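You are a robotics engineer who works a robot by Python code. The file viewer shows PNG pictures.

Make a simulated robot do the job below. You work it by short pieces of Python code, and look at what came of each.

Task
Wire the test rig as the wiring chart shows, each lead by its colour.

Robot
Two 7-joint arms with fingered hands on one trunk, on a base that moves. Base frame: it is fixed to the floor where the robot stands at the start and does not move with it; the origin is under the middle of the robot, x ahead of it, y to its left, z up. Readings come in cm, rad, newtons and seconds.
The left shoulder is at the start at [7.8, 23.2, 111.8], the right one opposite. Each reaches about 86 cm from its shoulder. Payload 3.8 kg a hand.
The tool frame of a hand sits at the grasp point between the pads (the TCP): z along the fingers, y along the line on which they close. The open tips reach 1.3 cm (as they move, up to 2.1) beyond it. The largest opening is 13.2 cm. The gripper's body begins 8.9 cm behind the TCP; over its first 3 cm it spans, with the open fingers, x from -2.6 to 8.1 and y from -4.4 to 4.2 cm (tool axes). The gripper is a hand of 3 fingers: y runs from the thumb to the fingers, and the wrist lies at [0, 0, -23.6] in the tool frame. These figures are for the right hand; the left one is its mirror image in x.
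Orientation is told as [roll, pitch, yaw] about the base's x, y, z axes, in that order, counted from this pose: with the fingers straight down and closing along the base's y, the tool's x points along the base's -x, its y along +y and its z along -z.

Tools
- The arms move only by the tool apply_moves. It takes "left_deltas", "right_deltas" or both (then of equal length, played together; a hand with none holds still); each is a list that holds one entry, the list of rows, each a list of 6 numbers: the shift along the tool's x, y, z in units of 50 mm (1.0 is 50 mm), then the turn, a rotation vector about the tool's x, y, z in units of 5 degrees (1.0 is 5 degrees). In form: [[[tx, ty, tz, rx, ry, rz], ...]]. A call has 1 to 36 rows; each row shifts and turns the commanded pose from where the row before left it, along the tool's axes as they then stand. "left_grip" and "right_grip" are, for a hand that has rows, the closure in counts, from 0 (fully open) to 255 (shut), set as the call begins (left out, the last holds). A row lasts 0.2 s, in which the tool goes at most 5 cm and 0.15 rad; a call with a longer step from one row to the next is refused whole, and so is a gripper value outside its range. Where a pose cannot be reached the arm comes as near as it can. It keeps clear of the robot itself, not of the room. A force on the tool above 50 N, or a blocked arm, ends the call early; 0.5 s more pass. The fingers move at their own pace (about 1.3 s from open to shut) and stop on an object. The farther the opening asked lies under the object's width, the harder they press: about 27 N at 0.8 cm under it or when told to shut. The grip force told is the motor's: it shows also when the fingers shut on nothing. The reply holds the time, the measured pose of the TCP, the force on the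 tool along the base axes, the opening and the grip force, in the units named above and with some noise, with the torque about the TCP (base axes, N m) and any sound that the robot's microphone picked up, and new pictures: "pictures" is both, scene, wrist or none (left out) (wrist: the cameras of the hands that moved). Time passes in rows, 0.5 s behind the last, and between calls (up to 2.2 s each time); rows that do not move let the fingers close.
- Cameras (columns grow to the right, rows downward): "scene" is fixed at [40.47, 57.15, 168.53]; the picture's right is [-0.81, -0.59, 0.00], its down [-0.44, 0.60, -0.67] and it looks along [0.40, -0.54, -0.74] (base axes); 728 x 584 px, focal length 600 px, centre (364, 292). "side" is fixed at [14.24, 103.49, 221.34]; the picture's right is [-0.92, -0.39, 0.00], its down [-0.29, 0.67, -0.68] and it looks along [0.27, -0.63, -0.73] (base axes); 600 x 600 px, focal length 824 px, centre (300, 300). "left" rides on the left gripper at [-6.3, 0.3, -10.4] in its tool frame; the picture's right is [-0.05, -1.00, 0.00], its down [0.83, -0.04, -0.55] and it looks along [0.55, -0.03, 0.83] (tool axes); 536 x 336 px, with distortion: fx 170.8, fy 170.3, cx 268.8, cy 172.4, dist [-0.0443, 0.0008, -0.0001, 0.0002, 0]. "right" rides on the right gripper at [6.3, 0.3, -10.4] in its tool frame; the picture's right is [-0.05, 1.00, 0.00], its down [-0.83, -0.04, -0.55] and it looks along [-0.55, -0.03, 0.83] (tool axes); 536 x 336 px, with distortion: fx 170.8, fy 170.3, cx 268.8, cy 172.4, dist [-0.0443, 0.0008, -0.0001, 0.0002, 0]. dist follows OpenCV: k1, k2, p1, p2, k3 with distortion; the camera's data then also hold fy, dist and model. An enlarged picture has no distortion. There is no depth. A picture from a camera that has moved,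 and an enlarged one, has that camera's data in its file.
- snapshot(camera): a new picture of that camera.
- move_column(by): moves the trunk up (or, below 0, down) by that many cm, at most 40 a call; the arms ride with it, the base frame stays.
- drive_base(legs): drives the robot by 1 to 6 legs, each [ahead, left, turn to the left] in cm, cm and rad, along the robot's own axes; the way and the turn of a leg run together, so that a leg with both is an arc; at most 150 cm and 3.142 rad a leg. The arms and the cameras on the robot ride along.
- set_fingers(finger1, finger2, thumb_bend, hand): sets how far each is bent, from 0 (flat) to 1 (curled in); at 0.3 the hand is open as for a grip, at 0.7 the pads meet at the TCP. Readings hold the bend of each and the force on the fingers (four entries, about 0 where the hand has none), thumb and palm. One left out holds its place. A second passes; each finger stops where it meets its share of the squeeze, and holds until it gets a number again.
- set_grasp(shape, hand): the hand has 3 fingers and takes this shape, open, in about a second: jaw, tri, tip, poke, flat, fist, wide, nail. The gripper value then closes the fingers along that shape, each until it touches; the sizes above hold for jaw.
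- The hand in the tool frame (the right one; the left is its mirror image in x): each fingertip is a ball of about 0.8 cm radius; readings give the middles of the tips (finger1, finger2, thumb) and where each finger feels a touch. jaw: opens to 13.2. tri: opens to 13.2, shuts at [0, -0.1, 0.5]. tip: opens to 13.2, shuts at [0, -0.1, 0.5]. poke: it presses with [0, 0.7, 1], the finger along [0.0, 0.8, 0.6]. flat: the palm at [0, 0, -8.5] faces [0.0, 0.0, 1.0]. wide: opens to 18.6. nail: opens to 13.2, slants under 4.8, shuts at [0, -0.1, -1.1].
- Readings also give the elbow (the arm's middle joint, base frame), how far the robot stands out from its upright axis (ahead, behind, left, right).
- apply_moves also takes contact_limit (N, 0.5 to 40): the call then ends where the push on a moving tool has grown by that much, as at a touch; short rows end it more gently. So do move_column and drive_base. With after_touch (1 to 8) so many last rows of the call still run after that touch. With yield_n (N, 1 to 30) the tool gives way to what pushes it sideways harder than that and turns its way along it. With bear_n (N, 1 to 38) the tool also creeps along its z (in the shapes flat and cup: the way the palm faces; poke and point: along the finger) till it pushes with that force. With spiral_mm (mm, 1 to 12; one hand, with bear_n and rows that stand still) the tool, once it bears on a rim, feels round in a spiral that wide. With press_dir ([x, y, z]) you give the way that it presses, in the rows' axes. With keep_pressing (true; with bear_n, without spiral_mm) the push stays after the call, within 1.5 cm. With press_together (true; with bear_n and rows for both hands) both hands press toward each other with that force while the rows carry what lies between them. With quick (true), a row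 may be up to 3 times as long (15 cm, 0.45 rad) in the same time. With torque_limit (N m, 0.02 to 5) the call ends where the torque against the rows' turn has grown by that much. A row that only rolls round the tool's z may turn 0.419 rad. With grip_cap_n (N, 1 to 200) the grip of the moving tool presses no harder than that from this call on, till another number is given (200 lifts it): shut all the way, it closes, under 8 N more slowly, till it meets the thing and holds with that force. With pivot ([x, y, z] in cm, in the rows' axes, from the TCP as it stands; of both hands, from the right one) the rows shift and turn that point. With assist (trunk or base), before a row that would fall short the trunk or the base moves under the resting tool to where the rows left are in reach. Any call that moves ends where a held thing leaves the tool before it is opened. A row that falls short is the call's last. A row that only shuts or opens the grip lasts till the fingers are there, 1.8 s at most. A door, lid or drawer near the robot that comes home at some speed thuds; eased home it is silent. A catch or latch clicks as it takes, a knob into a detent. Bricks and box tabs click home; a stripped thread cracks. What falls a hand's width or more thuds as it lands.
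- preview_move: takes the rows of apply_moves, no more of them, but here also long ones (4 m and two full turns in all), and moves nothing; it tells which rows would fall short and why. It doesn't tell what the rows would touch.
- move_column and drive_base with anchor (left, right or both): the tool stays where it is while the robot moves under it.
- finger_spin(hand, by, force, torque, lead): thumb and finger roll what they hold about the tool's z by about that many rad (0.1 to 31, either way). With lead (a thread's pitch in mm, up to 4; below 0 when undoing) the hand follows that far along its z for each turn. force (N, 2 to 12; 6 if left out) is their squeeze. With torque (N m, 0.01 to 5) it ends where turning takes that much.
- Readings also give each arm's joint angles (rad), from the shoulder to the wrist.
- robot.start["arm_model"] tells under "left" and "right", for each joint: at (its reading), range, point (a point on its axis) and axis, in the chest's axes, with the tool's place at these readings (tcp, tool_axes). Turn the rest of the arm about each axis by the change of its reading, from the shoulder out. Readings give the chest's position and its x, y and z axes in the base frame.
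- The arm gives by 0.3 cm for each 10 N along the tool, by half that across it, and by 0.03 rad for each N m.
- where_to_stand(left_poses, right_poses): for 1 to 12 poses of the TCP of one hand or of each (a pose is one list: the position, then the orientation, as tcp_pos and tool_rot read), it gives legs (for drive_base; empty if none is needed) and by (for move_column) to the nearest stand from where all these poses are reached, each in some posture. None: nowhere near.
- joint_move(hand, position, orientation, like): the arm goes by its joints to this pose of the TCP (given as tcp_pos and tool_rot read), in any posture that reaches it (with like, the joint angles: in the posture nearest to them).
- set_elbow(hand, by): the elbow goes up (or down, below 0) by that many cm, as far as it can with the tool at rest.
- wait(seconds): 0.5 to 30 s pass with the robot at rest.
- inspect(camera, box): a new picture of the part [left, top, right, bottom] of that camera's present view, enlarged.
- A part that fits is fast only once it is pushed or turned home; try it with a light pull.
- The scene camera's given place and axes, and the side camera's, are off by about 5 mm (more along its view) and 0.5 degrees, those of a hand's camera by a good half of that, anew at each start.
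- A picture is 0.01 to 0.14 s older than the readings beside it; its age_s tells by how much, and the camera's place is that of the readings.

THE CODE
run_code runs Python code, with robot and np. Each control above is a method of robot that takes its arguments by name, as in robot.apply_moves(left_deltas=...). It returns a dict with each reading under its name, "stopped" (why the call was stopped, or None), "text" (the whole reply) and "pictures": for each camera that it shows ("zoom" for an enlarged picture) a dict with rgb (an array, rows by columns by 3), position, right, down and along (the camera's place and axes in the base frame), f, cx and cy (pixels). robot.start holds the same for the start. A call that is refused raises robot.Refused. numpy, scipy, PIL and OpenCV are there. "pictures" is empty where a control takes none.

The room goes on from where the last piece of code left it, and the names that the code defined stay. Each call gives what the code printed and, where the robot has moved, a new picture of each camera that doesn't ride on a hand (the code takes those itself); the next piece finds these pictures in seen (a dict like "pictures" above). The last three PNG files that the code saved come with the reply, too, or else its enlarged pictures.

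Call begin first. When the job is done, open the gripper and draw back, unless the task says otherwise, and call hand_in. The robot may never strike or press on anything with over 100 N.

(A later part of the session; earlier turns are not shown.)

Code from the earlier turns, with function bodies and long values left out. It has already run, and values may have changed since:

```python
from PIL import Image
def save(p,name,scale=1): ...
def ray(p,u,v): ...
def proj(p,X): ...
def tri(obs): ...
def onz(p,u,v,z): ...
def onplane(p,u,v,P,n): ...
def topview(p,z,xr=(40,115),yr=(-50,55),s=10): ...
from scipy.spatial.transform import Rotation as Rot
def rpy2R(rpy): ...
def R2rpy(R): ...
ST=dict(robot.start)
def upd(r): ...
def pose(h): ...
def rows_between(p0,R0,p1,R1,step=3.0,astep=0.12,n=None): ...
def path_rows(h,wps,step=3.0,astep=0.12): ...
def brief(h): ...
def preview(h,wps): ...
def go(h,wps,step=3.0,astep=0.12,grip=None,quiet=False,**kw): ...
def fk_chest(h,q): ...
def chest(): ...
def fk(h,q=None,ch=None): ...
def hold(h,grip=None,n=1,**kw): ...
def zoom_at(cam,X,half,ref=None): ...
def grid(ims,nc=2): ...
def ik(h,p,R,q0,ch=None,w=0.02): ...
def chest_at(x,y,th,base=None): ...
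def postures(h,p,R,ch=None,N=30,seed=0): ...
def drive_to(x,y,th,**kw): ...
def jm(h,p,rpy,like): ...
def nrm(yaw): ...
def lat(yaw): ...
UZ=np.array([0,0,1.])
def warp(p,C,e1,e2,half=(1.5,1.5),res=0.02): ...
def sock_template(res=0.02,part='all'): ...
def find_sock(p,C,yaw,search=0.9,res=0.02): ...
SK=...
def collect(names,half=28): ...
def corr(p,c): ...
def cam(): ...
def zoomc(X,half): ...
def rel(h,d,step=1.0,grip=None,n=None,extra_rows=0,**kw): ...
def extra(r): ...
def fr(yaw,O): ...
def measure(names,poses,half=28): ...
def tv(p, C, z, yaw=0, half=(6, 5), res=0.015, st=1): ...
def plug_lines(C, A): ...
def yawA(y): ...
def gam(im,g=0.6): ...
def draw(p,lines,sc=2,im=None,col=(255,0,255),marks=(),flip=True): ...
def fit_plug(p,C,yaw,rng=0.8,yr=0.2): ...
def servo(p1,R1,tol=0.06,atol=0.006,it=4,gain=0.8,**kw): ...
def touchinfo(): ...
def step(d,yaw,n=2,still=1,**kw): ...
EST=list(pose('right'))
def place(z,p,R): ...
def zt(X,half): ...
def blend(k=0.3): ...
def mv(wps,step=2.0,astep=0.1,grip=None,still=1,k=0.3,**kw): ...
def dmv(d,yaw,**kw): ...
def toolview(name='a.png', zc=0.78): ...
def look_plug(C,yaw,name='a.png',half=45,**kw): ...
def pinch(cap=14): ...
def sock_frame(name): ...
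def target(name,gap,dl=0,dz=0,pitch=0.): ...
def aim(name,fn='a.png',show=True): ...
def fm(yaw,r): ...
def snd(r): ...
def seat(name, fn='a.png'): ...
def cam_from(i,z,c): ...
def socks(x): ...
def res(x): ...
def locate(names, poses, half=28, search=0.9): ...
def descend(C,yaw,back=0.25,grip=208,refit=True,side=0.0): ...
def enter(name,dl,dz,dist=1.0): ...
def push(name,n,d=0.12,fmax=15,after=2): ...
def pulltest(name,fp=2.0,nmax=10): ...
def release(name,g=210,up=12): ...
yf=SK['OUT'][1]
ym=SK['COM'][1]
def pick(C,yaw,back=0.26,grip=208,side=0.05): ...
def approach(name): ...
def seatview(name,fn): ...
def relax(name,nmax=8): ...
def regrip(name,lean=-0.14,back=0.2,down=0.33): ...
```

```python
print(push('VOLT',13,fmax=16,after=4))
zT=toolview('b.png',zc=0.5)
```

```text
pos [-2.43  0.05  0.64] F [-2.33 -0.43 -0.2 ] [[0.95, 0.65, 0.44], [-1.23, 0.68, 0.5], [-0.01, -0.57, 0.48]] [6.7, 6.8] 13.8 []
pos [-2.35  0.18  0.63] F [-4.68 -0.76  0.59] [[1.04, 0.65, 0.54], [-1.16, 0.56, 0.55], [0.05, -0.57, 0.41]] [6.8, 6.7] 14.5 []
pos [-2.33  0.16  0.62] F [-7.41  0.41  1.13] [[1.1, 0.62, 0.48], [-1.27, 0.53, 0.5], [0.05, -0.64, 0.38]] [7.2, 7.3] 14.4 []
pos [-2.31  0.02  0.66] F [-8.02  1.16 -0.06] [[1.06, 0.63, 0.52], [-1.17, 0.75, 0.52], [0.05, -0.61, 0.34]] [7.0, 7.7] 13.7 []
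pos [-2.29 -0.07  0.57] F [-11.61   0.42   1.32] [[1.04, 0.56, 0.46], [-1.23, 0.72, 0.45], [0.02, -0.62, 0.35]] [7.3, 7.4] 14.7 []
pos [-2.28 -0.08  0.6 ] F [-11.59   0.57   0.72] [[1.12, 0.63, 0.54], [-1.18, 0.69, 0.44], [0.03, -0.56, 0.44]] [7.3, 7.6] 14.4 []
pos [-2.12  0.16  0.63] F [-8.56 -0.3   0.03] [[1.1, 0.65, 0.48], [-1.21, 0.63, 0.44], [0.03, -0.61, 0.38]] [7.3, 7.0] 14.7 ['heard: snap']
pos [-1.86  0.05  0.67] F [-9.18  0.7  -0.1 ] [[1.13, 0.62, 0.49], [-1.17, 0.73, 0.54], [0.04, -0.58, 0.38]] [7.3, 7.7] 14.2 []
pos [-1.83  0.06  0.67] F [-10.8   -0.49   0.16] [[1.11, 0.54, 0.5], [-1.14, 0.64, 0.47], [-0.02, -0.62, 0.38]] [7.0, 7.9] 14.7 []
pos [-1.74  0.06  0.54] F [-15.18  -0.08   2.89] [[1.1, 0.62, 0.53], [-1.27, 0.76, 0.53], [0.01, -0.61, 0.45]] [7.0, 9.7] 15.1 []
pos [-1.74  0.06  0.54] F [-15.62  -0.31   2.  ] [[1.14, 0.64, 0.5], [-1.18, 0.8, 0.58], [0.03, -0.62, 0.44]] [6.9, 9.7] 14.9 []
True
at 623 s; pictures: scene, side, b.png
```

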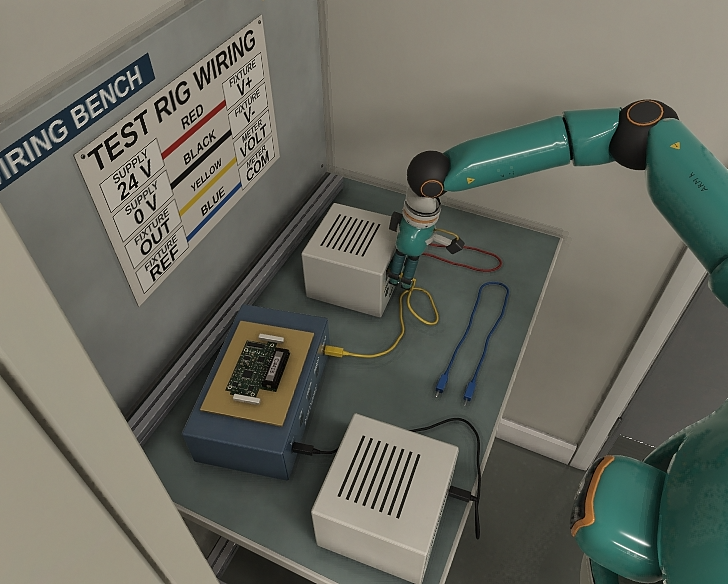

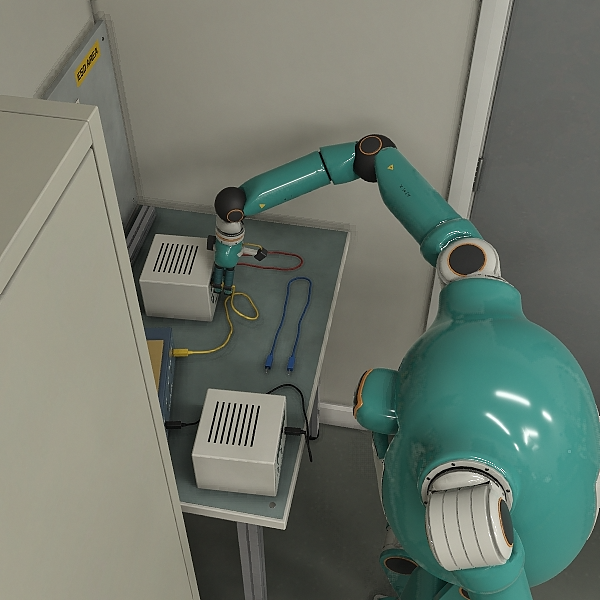

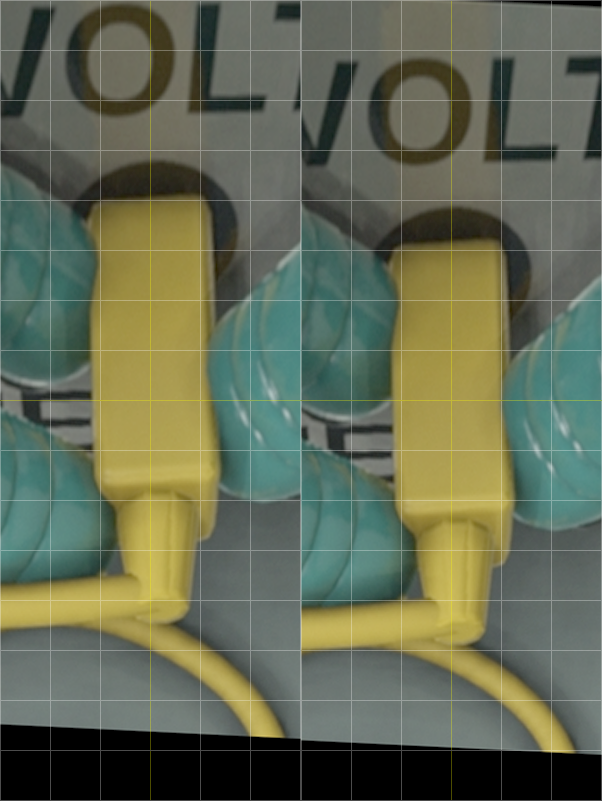

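```python
pulltest('VOLT');release('VOLT')
def seatview(name,fn,dl=-0.5,h=15):
    X,y=SK[name];mv([(X+nrm(y)*5.9+[0,0,h]+lat(y)*dl,rpy2R([0,0,y]))],grip=120,step=2.5,still=2)
    z=zt(X-nrm(y)*0.5,22);w=gam(warp(z,X-nrm(y)*1.0,-lat(y),-nrm(y),(2,2),0.008));Image.fromarray(w).save(fn);return w
print(preview('right',[(SK['VOLT'][0]+nrm(ym)*5.9+[0,0,15],rpy2R([0,0,ym]))]))
seatview('VOLT','a.png')
print(brief('right'))
P=place(robot.snapshot(camera='right')['pictures']['right'],*EST);save(dict(rgb=gam(P['rgb'],0.8)[::-1,::-1]),'b.png',2)
```

```text
[(-1.76, -11.5), (-1.79, -6.7), (-1.88, -4.6), (-1.9, -2.8), (-1.92, -0.2), (-1.92, 0.6), (-1.94, 2.2)]
relaxed [ 0.75 -1.38 -0.4 ]
2.42 [-0.4, 0.1, -0.4] [0.0, 0.0, 0.1, 0.0, 0.1, 0.1]
None [0.2, -0.4, 0.3]
every row is in reach
right fingertips at the last pose, as now bent (base frame): [[85.6, -4.1, 103.5], [87.9, -3.3, 103.5], [87.9, -7.6, 103.6]]
right p=[ 87.5   -6.16 103.93] rpy=[0.003, 0.001, 0.288] F=[-0.6, 0.1, -0.1] T=[0.03, 0.0, -0.01] gap=6.91 gf=0.1 elbow=[57.92, -10.75, 125.36] q=[1.78, 0.95, -1.53, 0.62, -1.31, 1.63, 1.53]
at 641 s; pictures: scene, side, a.png, b.png
```

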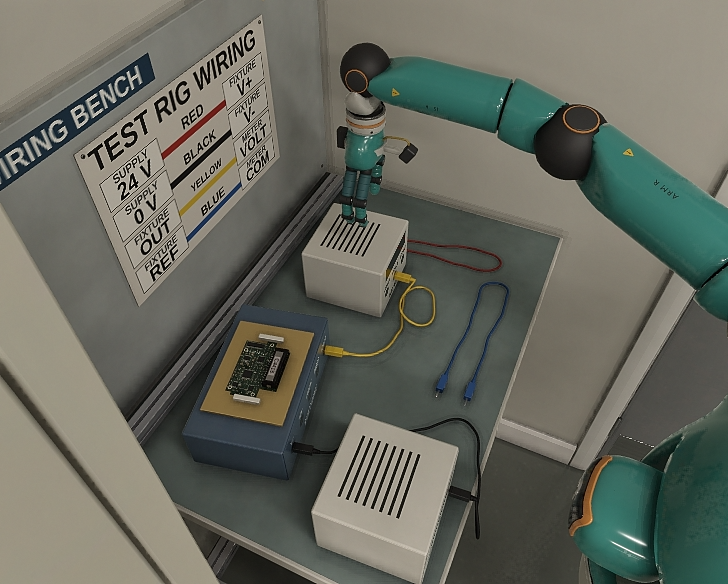

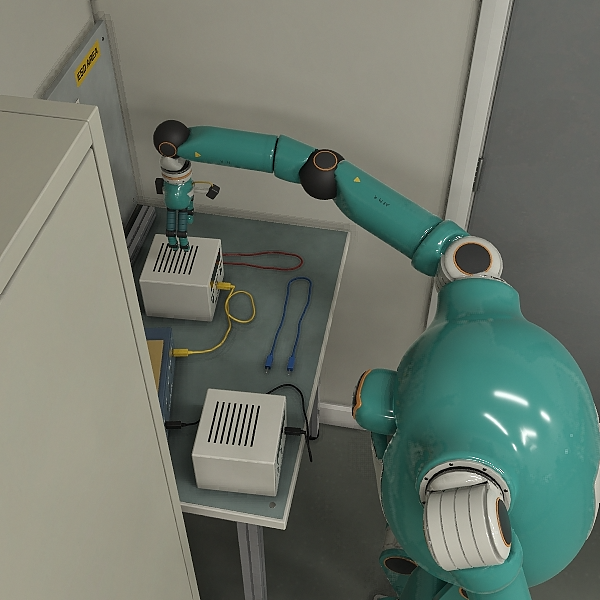

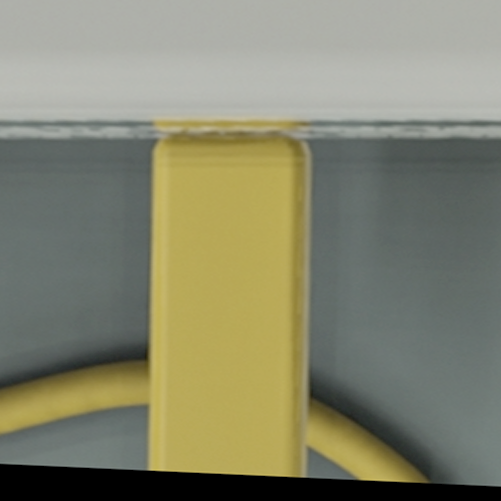

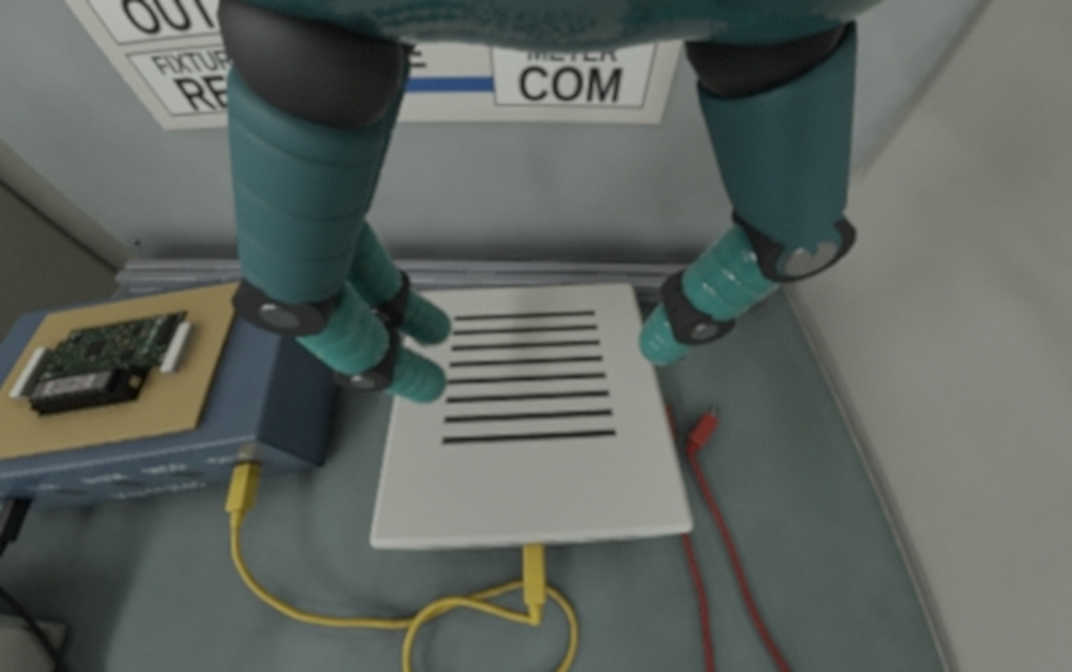

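```python
Cb=np.array([63.1,5.45,85.62]);yb=1.78
mv([([72,-2,104],rpy2R([0,0,0.9])),([63.2,5,98],rpy2R([0,0,yb]))],step=3,grip=205)
mv([([63.2,5.1,89.5],None)],step=1.5,still=2)
Cb,yb=look_plug(Cb,yb,rng=0.7,yr=0.15,half=55,name='c.png')
Cb,yb=pick(Cb,yb,back=0.28)
```

```text
plug [63.12  5.51 85.62] 1.79 score 20.8 in tool [-0.43  0.04  3.9 ]
plug [63.15  5.55 85.62] 1.789 score 23.8 in tool [-0.31 -0.08  2.17]
touch True [63.16  5.26 86.37] None
plug [63.2   5.5  85.62] 1.772 score 22.4 in tool [-0.23 -0.09  0.75]
[[[1.1, 0.6, 0.5], [-1.15, 0.57, 0.49], [0.05, -0.64, 0.45]], [6.5, 6.1, 0.0, 0.0, 12.5, 0.0], [[1.17, 1.14, 0.45], [-1.16, 1.14, 0.48], [0.05, -1.26, 0.27]]] 0.85 z 86.34
[[[1.11, 0.53, 0.53], [-1.2, 0.49, 0.5], [0.1, -0.64, 0.37]], [6.2, 6.0, 0.0, 0.0, 12.2, 0.0], [[1.17, 1.14, 0.45], [-1.16, 1.14, 0.48], [0.05, -1.26, 0.27]]]
at 657 s; pictures: scene, side, c.png, a.png, b.png
```

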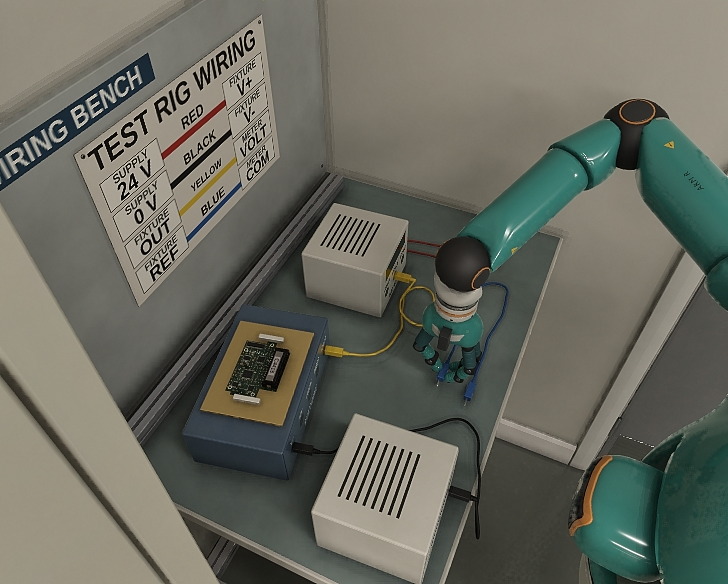

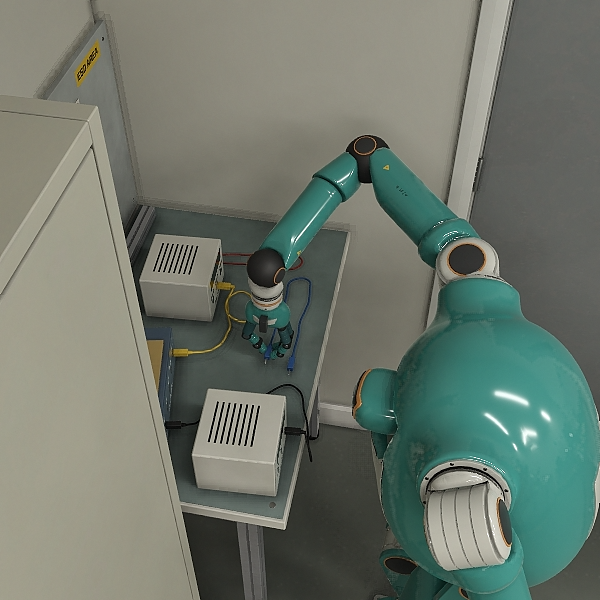

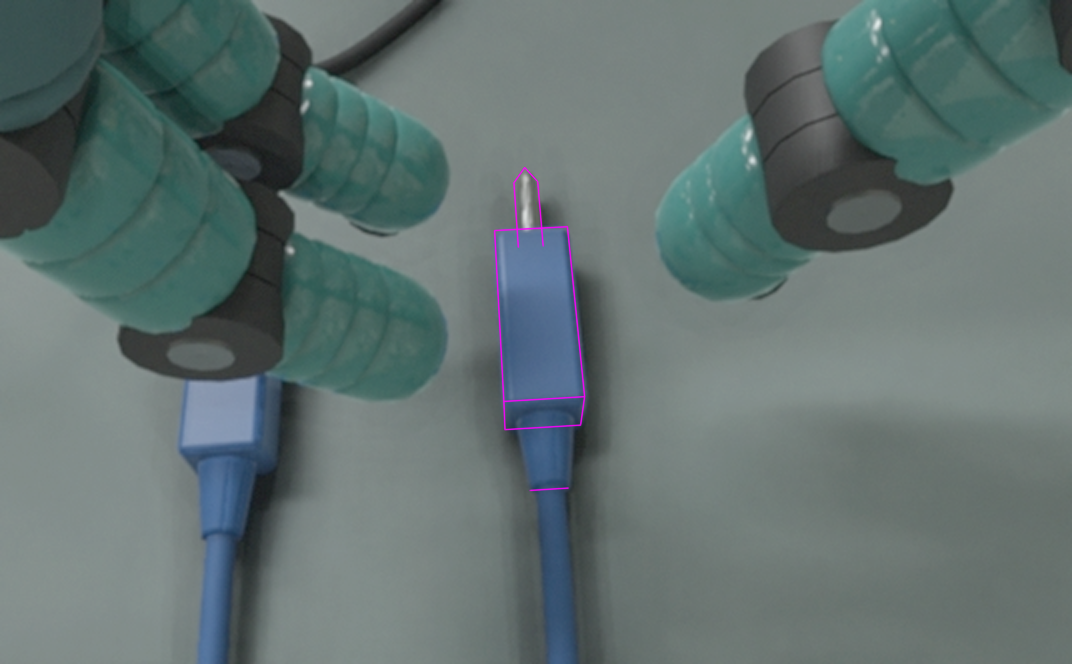

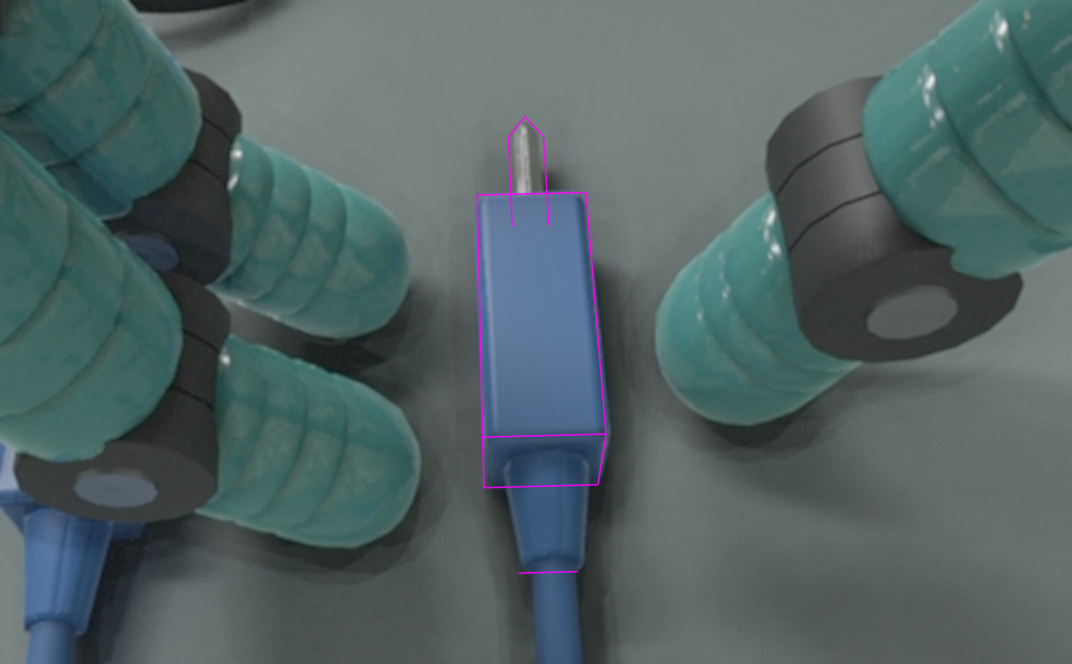

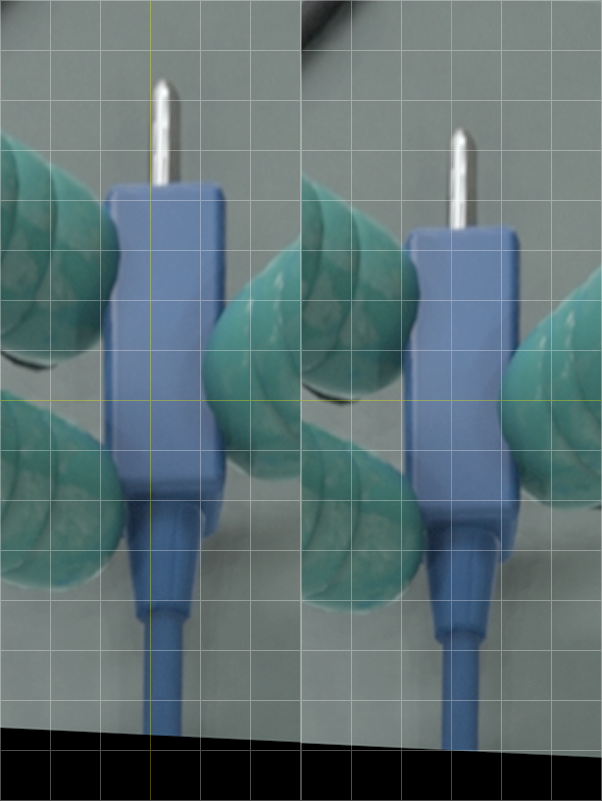

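```python
HOLD=dict(tip=np.array([-3.19,-0.14,0.8]),yaw=0.0)
p1,R1=target('REF',2.0)
r=mv([([66,10,93],rpy2R([0,0,1.3])),([71.5,14.3,93],R1),(p1+[0,0,2],R1),(p1,R1)],step=1.0,astep=0.06,contact_limit=3,still=2);print(r['stopped'],touchinfo())
zT=toolview('b.png',zc=0.82)
e=approach('REF')
```

```text
None [[[1.14, 0.48, 0.51], [-1.12, 0.46, 0.61], [-0.02, -0.72, 0.41]], [6.2, 6.2, 0.0, 0.0, 12.4, 0.0], [[1.17, 1.14, 0.45], [-1.16, 1.14, 0.48], [0.05, -1.26, 0.27]]]
None
hole-nominal [-0.    0.03  0.03] scores 0.61 0.89 tip-hole (n,l,z) [-0.43  0.01 -0.01]
at 667 s; pictures: scene, side, b.png, c.png
```

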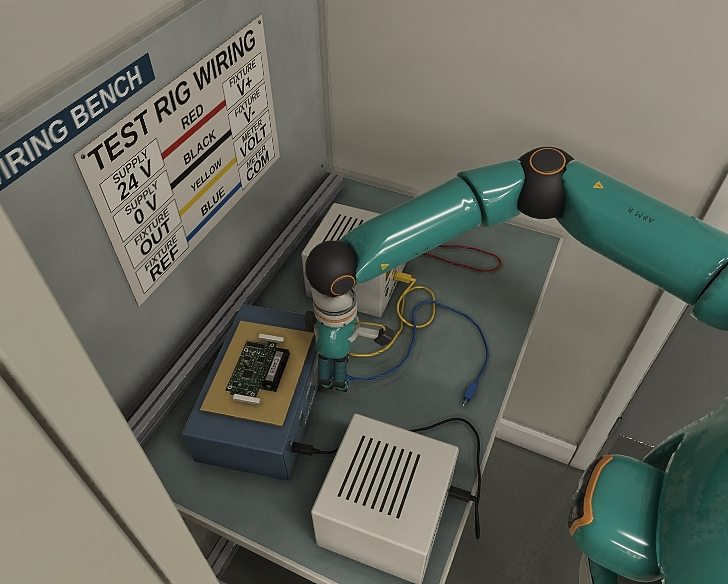

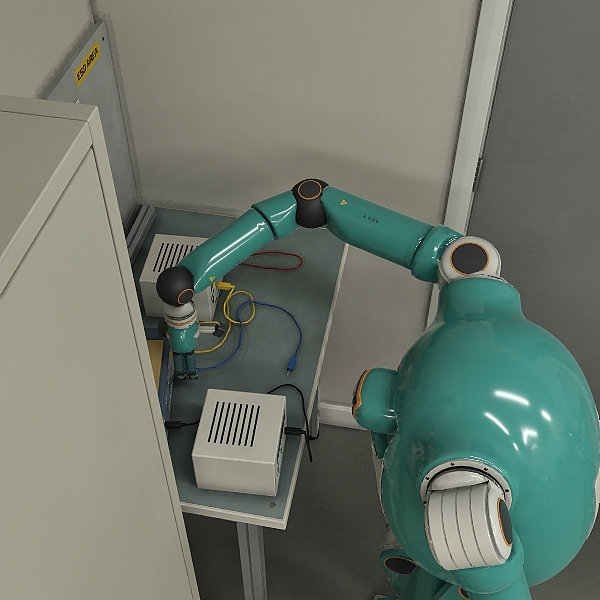

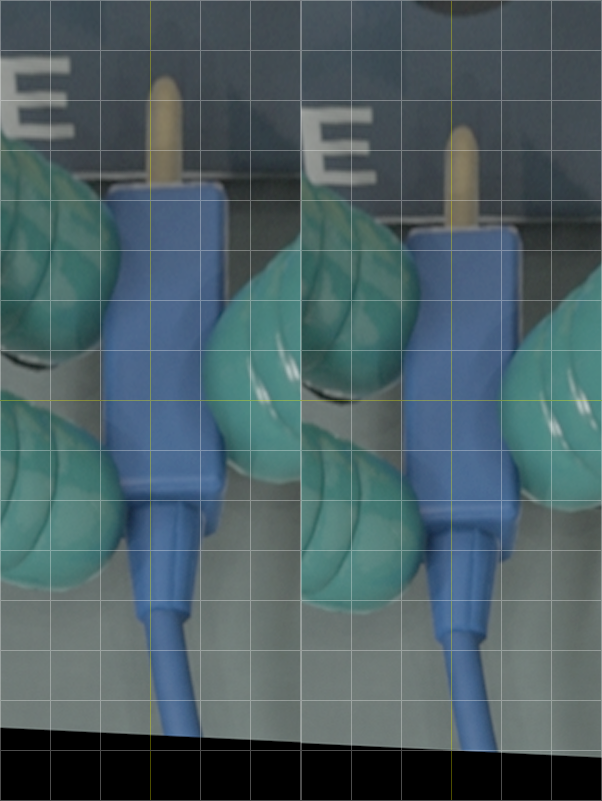

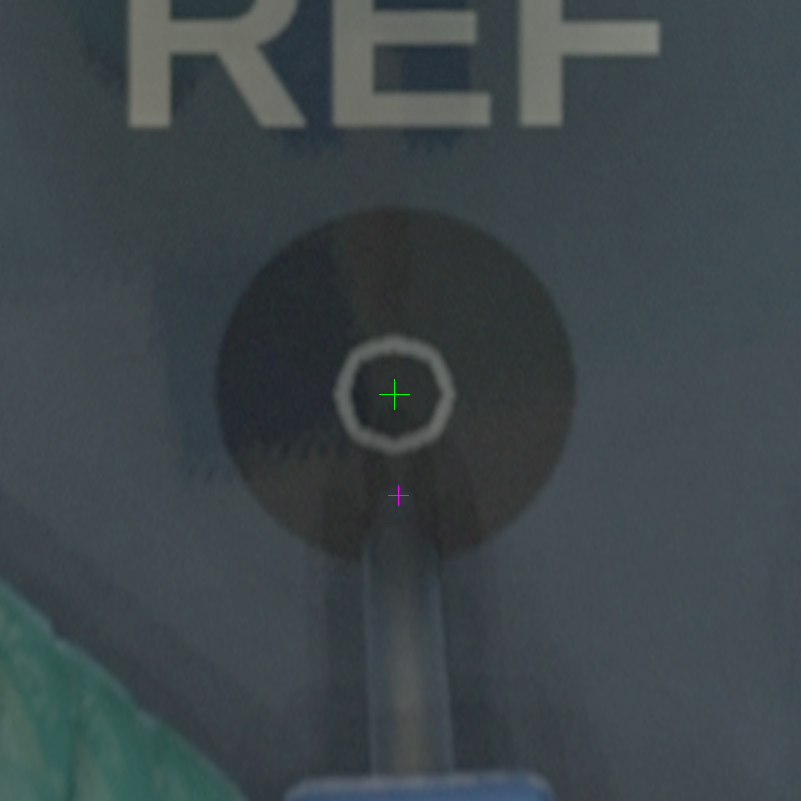

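```python
enter('REF',0.0,0.0)
d=nrm(yf)@(pose('right')[0]-SK['REF'][0]);print(d)
if d>-2.95:
    print(push('REF',15,fmax=16,after=3))
zT=toolview('b.png',zc=0.82)
```

```text
True adv 0.87 pos(n,l,z)=[-2.75  0.19  0.9 ] rpy=[0.003, 0.001, 0.433] F=[ 0.24  0.99 -0.2 ] T=[ 0.03 -0.03  0.03] gap=0.89 gf=13.7 [[[1.02, 0.49, 0.59], [-1.23, 0.43, 0.49], [-0.03, -0.71, 0.37]], [6.1, 7.0, 0.1, 0.0, 12.8, 0.0]]
hole-nominal [0.   0.06 0.06] scores 0.58 0.69 tip-hole (n,l,z) [ 0.44 -0.01 -0.04]
-2.745259757073262
pos [-2.71  0.17  0.91] F [-3.39  0.21  0.41] [[1.05, 0.53, 0.44], [-1.2, 0.51, 0.46], [0.02, -0.7, 0.34]] [5.9, 7.2] 12.8 []
pos [-2.74  0.07  0.86] F [-4.09 -0.35  0.67] [[1.05, 0.49, 0.47], [-1.23, 0.52, 0.53], [0.05, -0.7, 0.46]] [6.3, 6.5] 13.2 []
pos [-2.59  0.19  0.96] F [-2.86 -0.25  0.32] [[1.13, 0.48, 0.54], [-1.13, 0.45, 0.45], [0.0, -0.69, 0.44]] [6.3, 6.5] 13.0 []
pos [-2.5   0.08  0.93] F [-3.15 -0.16  0.54] [[1.2, 0.47, 0.51], [-1.13, 0.5, 0.45], [-0.07, -0.63, 0.41]] [6.3, 6.7] 13.1 []
pos [-2.46  0.1   0.93] F [-4.23 -0.82  0.92] [[1.11, 0.5, 0.43], [-1.1, 0.46, 0.53], [-0.01, -0.68, 0.38]] [6.5, 6.3] 13.4 []
pos [-2.33  0.22  0.82] F [-4.8   0.22  1.01] [[1.14, 0.49, 0.52], [-1.14, 0.5, 0.53], [0.03, -0.65, 0.47]] [6.2, 6.8] 13.2 []
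pos [-2.3   0.09  1.05] F [-6.54  0.02  0.35] [[1.11, 0.49, 0.51], [-1.2, 0.47, 0.57], [0.09, -0.67, 0.46]] [6.2, 6.9] 12.9 []
pos [-2.25  0.08  1.  ] F [-7.62  0.66  1.21] [[1.17, 0.58, 0.53], [-1.18, 0.47, 0.48], [0.01, -0.67, 0.44]] [6.3, 7.0] 12.9 []
pos [-2.23  0.13  0.92] F [-8.82  0.16  1.02] [[1.18, 0.53, 0.42], [-1.19, 0.52, 0.61], [0.03, -0.69, 0.4]] [6.2, 7.0] 13.0 []
pos [-2.    0.09  0.99] F [-10.94   0.33   1.32] [[1.23, 0.51, 0.53], [-1.19, 0.52, 0.53], [0.03, -0.67, 0.4]] [6.3, 7.1] 13.1 []
pos [-1.8   0.07  0.88] F [-9.93  0.58  0.51] [[1.03, 0.48, 0.5], [-1.15, 0.57, 0.5], [0.03, -0.66, 0.4]] [6.3, 8.1] 12.6 []
pos [-1.76  0.08  0.89] F [-10.62  -0.08   0.21] [[1.1, 0.48, 0.52], [-1.26, 0.49, 0.49], [-0.01, -0.67, 0.45]] [6.3, 8.7] 13.0 []
pos [-1.83  0.21  1.07] F [-13.16  -0.85   1.59] [[1.23, 0.48, 0.47], [-1.24, 0.58, 0.6], [0.05, -0.69, 0.43]] [6.4, 10.7] 13.3 ['heard: snap']
pos [-1.81  0.19  1.08] F [-14.47   0.5    0.44] [[1.15, 0.46, 0.44], [-1.23, 0.67, 0.52], [0.03, -0.74, 0.41]] [6.5, 12.5] 12.6 []
pos [-1.79  0.19  1.08] F [-16.59   0.48   0.68] [[1.1, 0.53, 0.5], [-1.22, 0.64, 0.56], [-0.01, -0.68, 0.37]] [6.4, 14.3] 12.9 []
True
at 693 s; pictures: scene, side, a.png, b.png
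```

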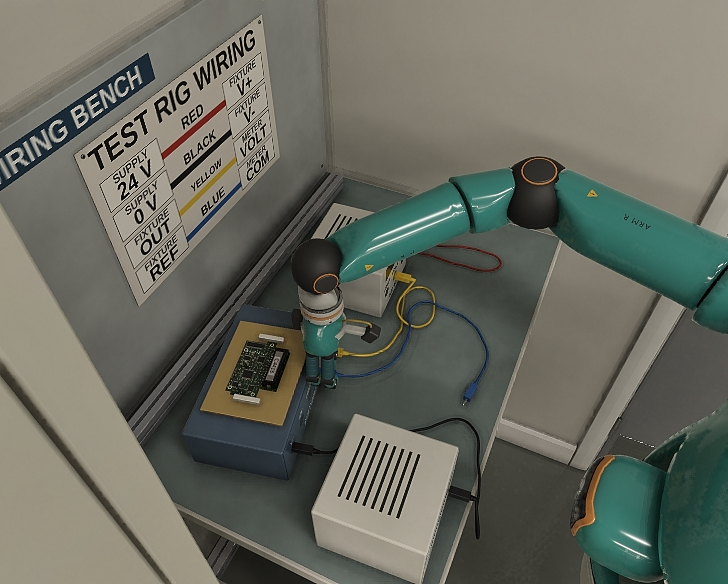

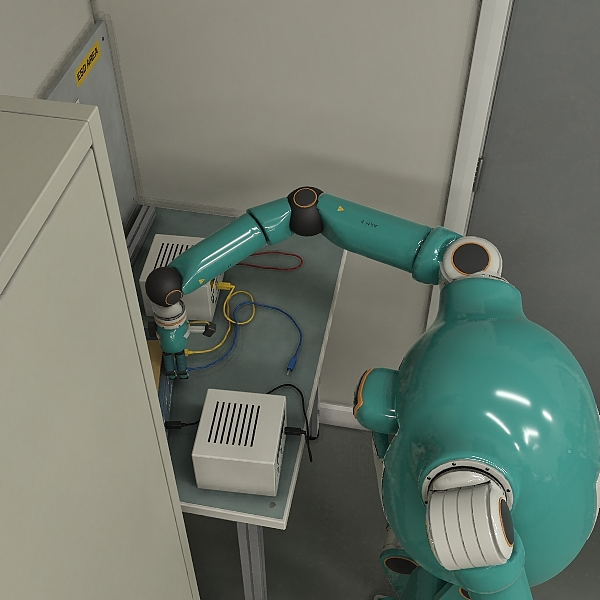

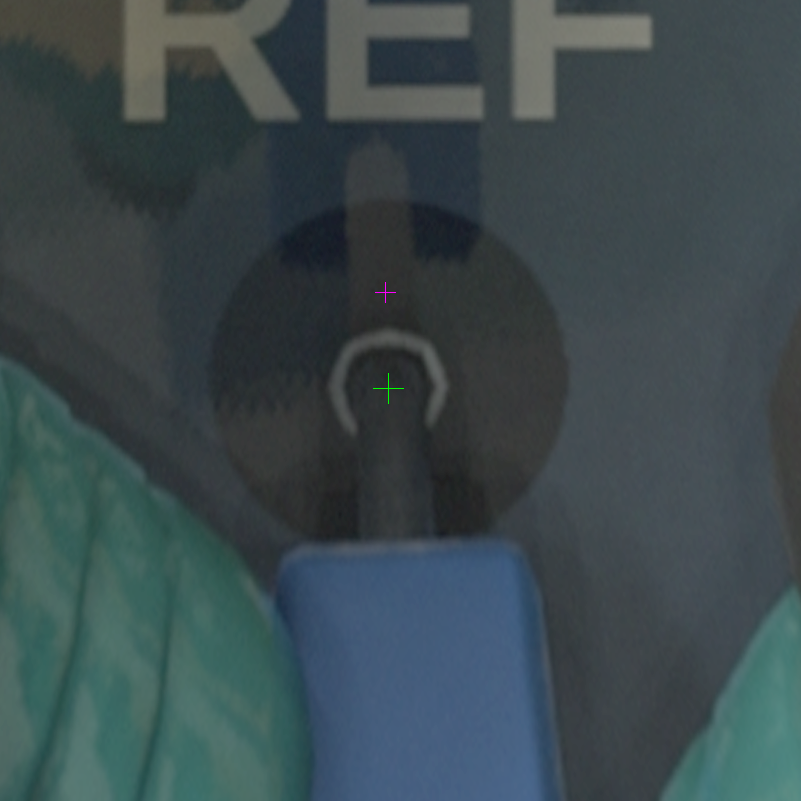

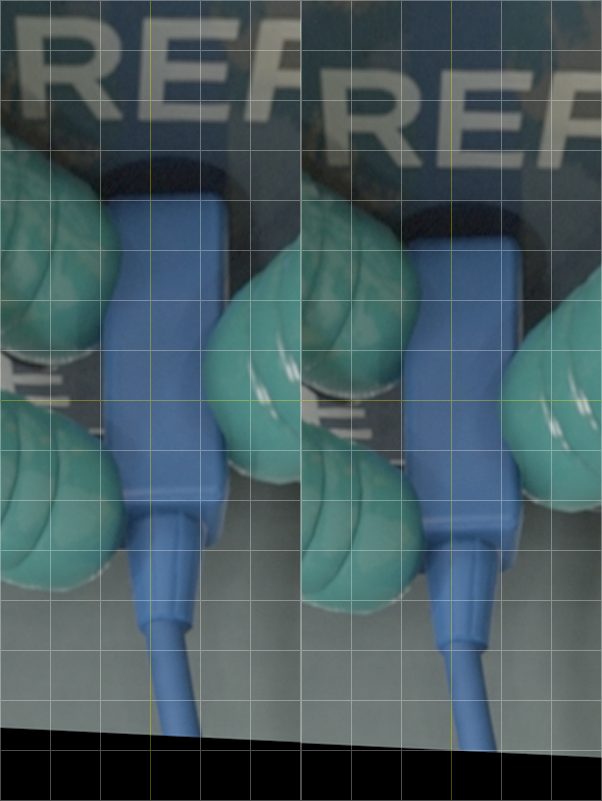

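```python
relax('REF');regrip('REF',back=0.3)
z1=toolview('a.png',zc=0.5)
push('REF',9,fmax=14)
relax('REF')
z2=toolview('b.png',zc=0.5)
Image.fromarray(np.hstack([np.array(Image.open('a.png'))[:,:300],np.array(Image.open('b.png'))[:,:300]])).save('c.png')
```

```text
[(-1.82, -10.2), (-1.83, -7.7), (-1.82, -3.4), (-1.84, -1.0), (-1.85, -0.1)] [-0.14  0.72 -2.98]
open 2.25 [0.0, 1.0, 0.0, 0.0, 0.1, 0.0]
[-0.2, 0.8, 0.6] [0.0, 0.1, 0.0, 0.0, 0.1, 0.1]
[[[0.82, 0.64, 0.47], [-1.18, 0.58, 0.53], [0.04, -0.59, 0.36]], [5.6, 7.3, 0.0, 0.0, 13.1, 0.0], [[1.19, 0.98, 0.49], [-1.12, 1.16, 0.44], [0.03, -1.22, 0.4]]] [-0.06  0.15  0.05]
pos [-2.3   0.18  0.74] F [-2.84  0.65 -0.01] [[0.85, 0.62, 0.52], [-1.03, 0.61, 0.44], [-0.02, -0.61, 0.37]] [6.4, 7.1] 13.1 []
pos [-2.28  0.15  0.72] F [-5.26  0.79  0.36] [[0.83, 0.57, 0.47], [-1.09, 0.61, 0.44], [0.0, -0.59, 0.42]] [7.5, 7.6] 13.1 []
pos [-2.27  0.16  0.7 ] F [-7.04  0.83  0.4 ] [[0.81, 0.6, 0.52], [-1.14, 0.63, 0.53], [0.07, -0.63, 0.47]] [8.0, 7.3] 13.3 []
pos [-2.19  0.05  0.71] F [-8.78  0.43  0.86] [[0.72, 0.62, 0.49], [-1.09, 0.57, 0.51], [0.08, -0.49, 0.41]] [7.8, 7.5] 13.4 []
pos [-2.13  0.06  0.7 ] F [-11.52   0.35   1.04] [[0.81, 0.59, 0.45], [-1.15, 0.64, 0.52], [-0.02, -0.61, 0.43]] [8.2, 7.3] 13.9 []
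pos [-2.17  0.16  0.8 ] F [-13.46   0.31   0.2 ] [[0.87, 0.63, 0.48], [-1.16, 0.65, 0.51], [0.07, -0.61, 0.4]] [8.6, 7.7] 14.4 []
pos [-2.15  0.13  0.8 ] F [-14.13   1.06  -0.03] [[0.98, 0.57, 0.5], [-1.17, 0.58, 0.51], [-0.03, -0.53, 0.3]] [8.8, 8.3] 14.2 []
[(-2.18, -9.7), (-2.21, -5.6), (-2.23, -2.8), (-2.16, -1.3), (-2.19, 1.1)] [ 1.1   0.53 -0.51]
at 721 s; pictures: scene, side, a.png, b.png, c.png
```

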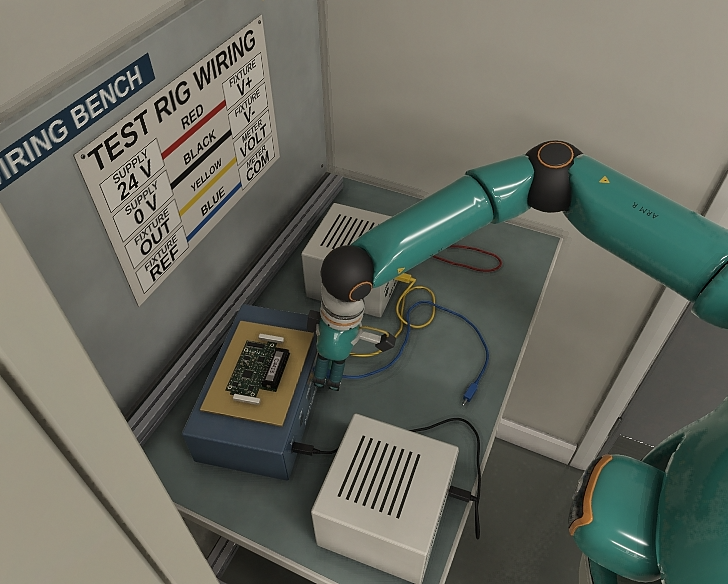

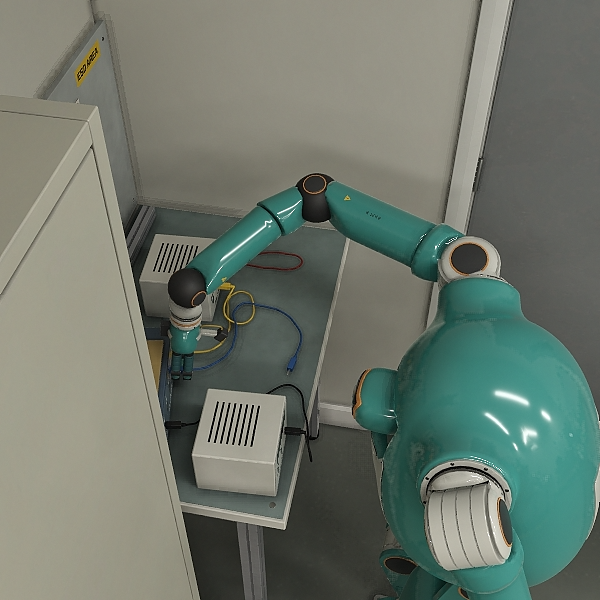

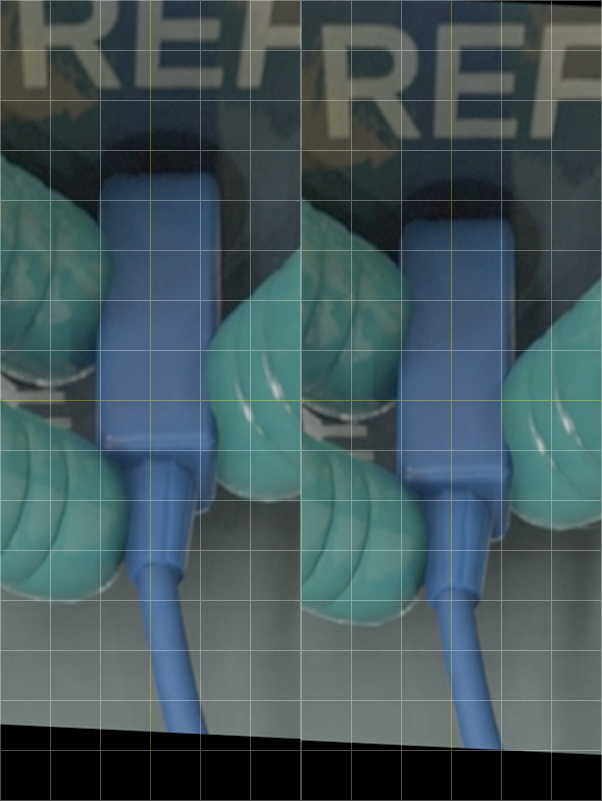

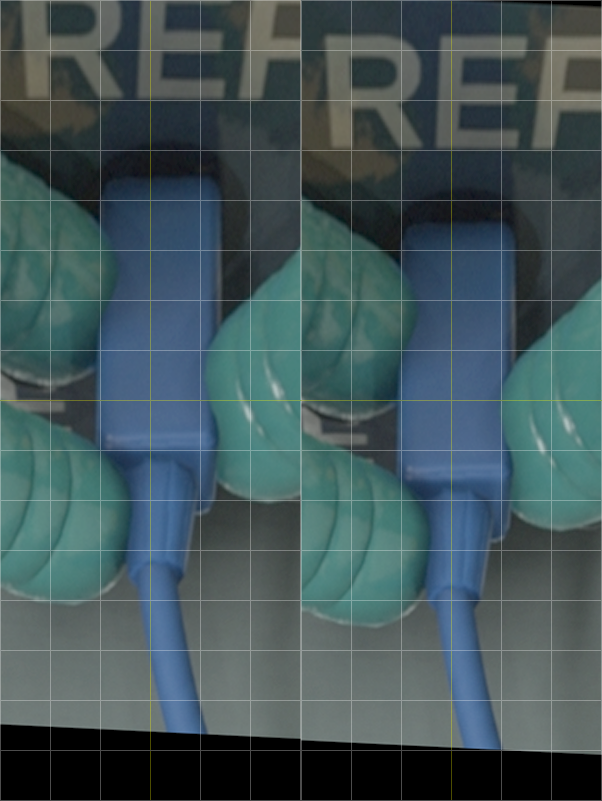

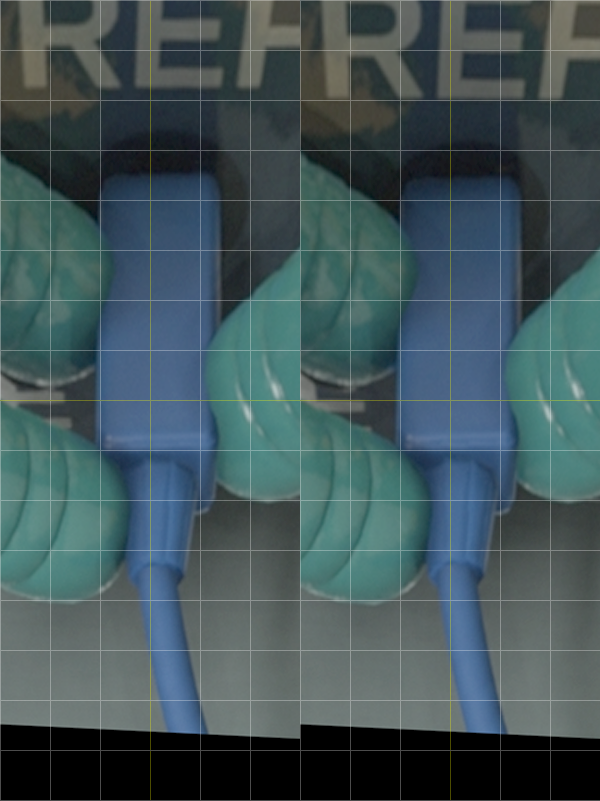

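```python
release('REF')
w1=seatview('REF','a.png',h=13);w2=seatview('OUT','a.png',h=13);Image.fromarray(np.hstack([w1,w2])).save('a.png')
Cb=np.array([58.8,4.1,85.62]);yb=1.85
mv([([68,6,102],rpy2R([0,0,1.0])),([59,3.6,98],rpy2R([0,0,yb]))],step=3,grip=205)
mv([([58.9,3.7,89.5],None)],step=1.5,still=2)
Cb,yb=look_plug(Cb,yb,rng=0.9,yr=0.25,half=55,name='c.png');print(brief('right'))
```

```text
2.25 [0.3, 0.6, 0.1] [0.0, 0.0, 0.1, 0.0, 0.0, 0.1]
None [-0.7, -0.3, 0.2]
plug [58.7   4.2  85.62] 1.659 score 20.9 in tool [-0.52  0.03  3.86]
right p=[58.8   3.74 89.49] rpy=[0.0, 0.0, 1.848] F=[0.1, -0.4, -0.3] T=[0.0, -0.04, 0.02] gap=2.64 gf=0.1 elbow=[51.4, -23.88, 122.06] q=[1.46, 1.36, -1.47, 2.24, -1.64, 1.27, 1.13]
at 737 s; pictures: scene, side, a.png, c.png
```

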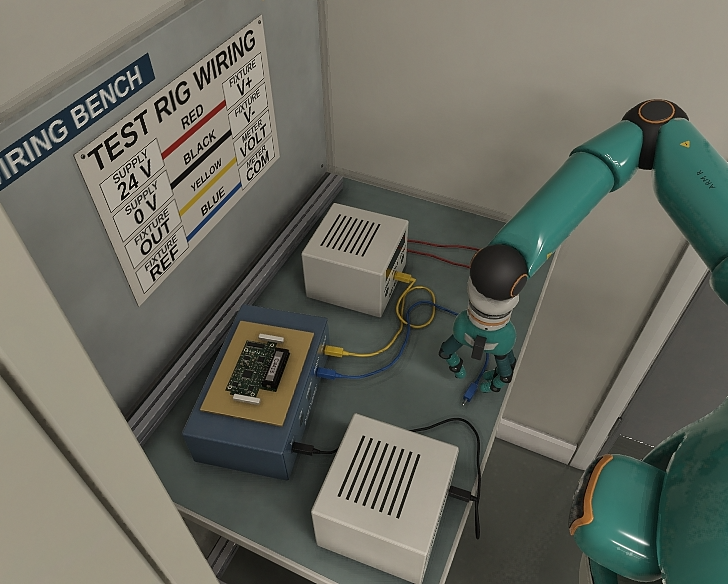

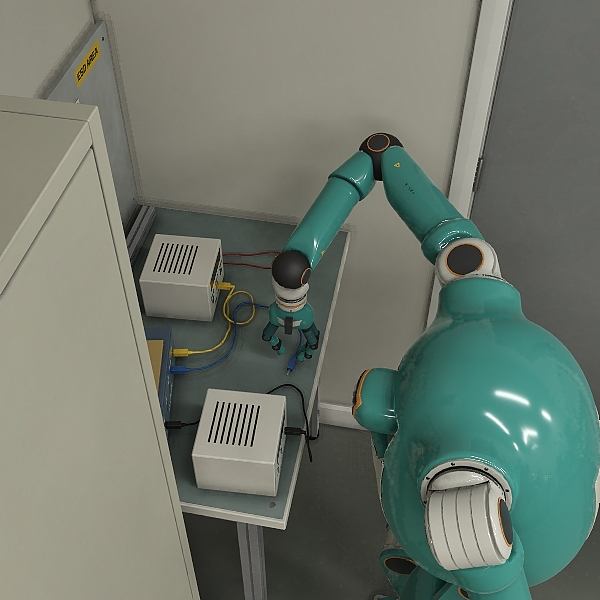

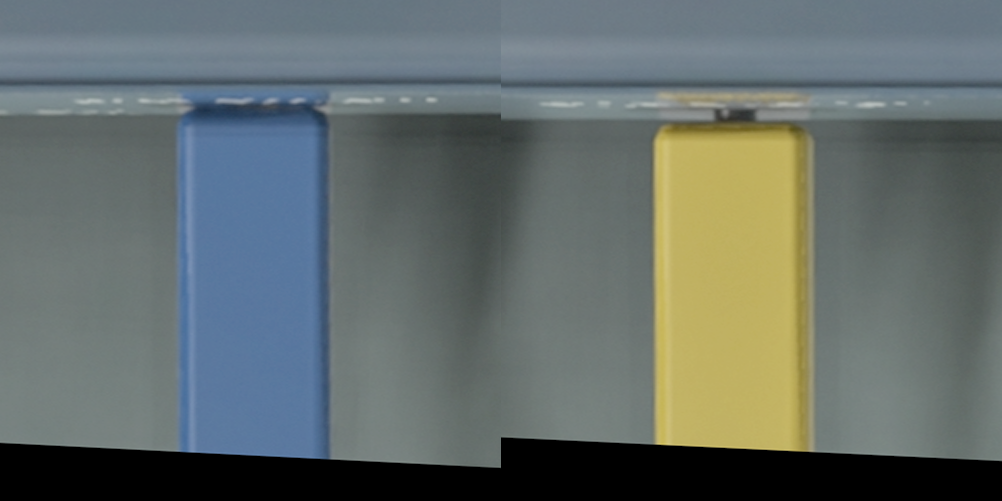

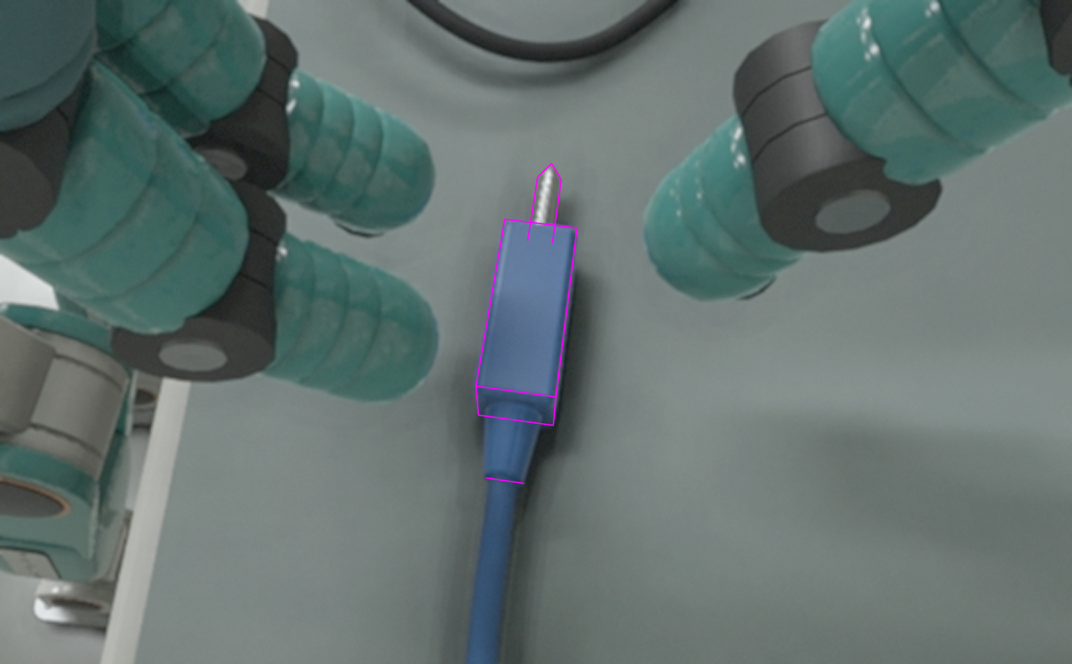

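```python
Cb,yb=pick(Cb,yb,back=0.26)
p1,R1=target('COM',2.5)
r=mv([([60,0,96],rpy2R([0,0,1.3])),([66,-11,98],rpy2R([0,0,0.6])),([73,-14.5,95],R1),(p1+[0,0,2],R1),(p1,R1)],step=1.0,astep=0.06,contact_limit=3,still=2);print(r['stopped'],touchinfo())
zT=toolview('b.png',zc=0.82)
P=place(robot.snapshot(camera='right')['pictures']['right'],*EST);save(dict(rgb=gam(P['rgb'],0.8)[::-1,::-1]),'c.png',2)
```

```text
plug [58.57  4.18 85.62] 1.646 score 22.2 in tool [-0.25  0.08  2.19]
touch True [58.54  3.92 86.41] None
plug [58.54  4.18 85.62] 1.637 score 22.4 in tool [-0.26 -0.02  0.79]
[[[1.21, 0.63, 0.75], [-1.13, 0.55, 0.53], [-0.04, -0.66, 0.42]], [9.9, 6.6, 0.0, 0.1, 13.9, 0.0], [[1.2, 1.07, 0.49], [-1.21, 1.04, 0.51], [-0.01, -1.24, 0.42]]] 0.82 z 86.38
[[[1.06, 0.53, 0.57], [-1.06, 0.48, 0.52], [0.0, -0.72, 0.43]], [6.9, 6.9, 0.1, 0.0, 13.8, 0.0], [[1.2, 1.07, 0.49], [-1.21, 1.04, 0.51], [-0.01, -1.24, 0.42]]]
None [[[1.07, 0.49, 0.54], [-1.12, 0.61, 0.49], [0.01, -0.69, 0.34]], [7.0, 6.9, 0.1, 0.1, 13.7, 0.0], [[1.2, 1.07, 0.49], [-1.21, 1.04, 0.51], [-0.01, -1.24, 0.42]]]
at 764 s; pictures: scene, side, a.png, b.png, c.png
```

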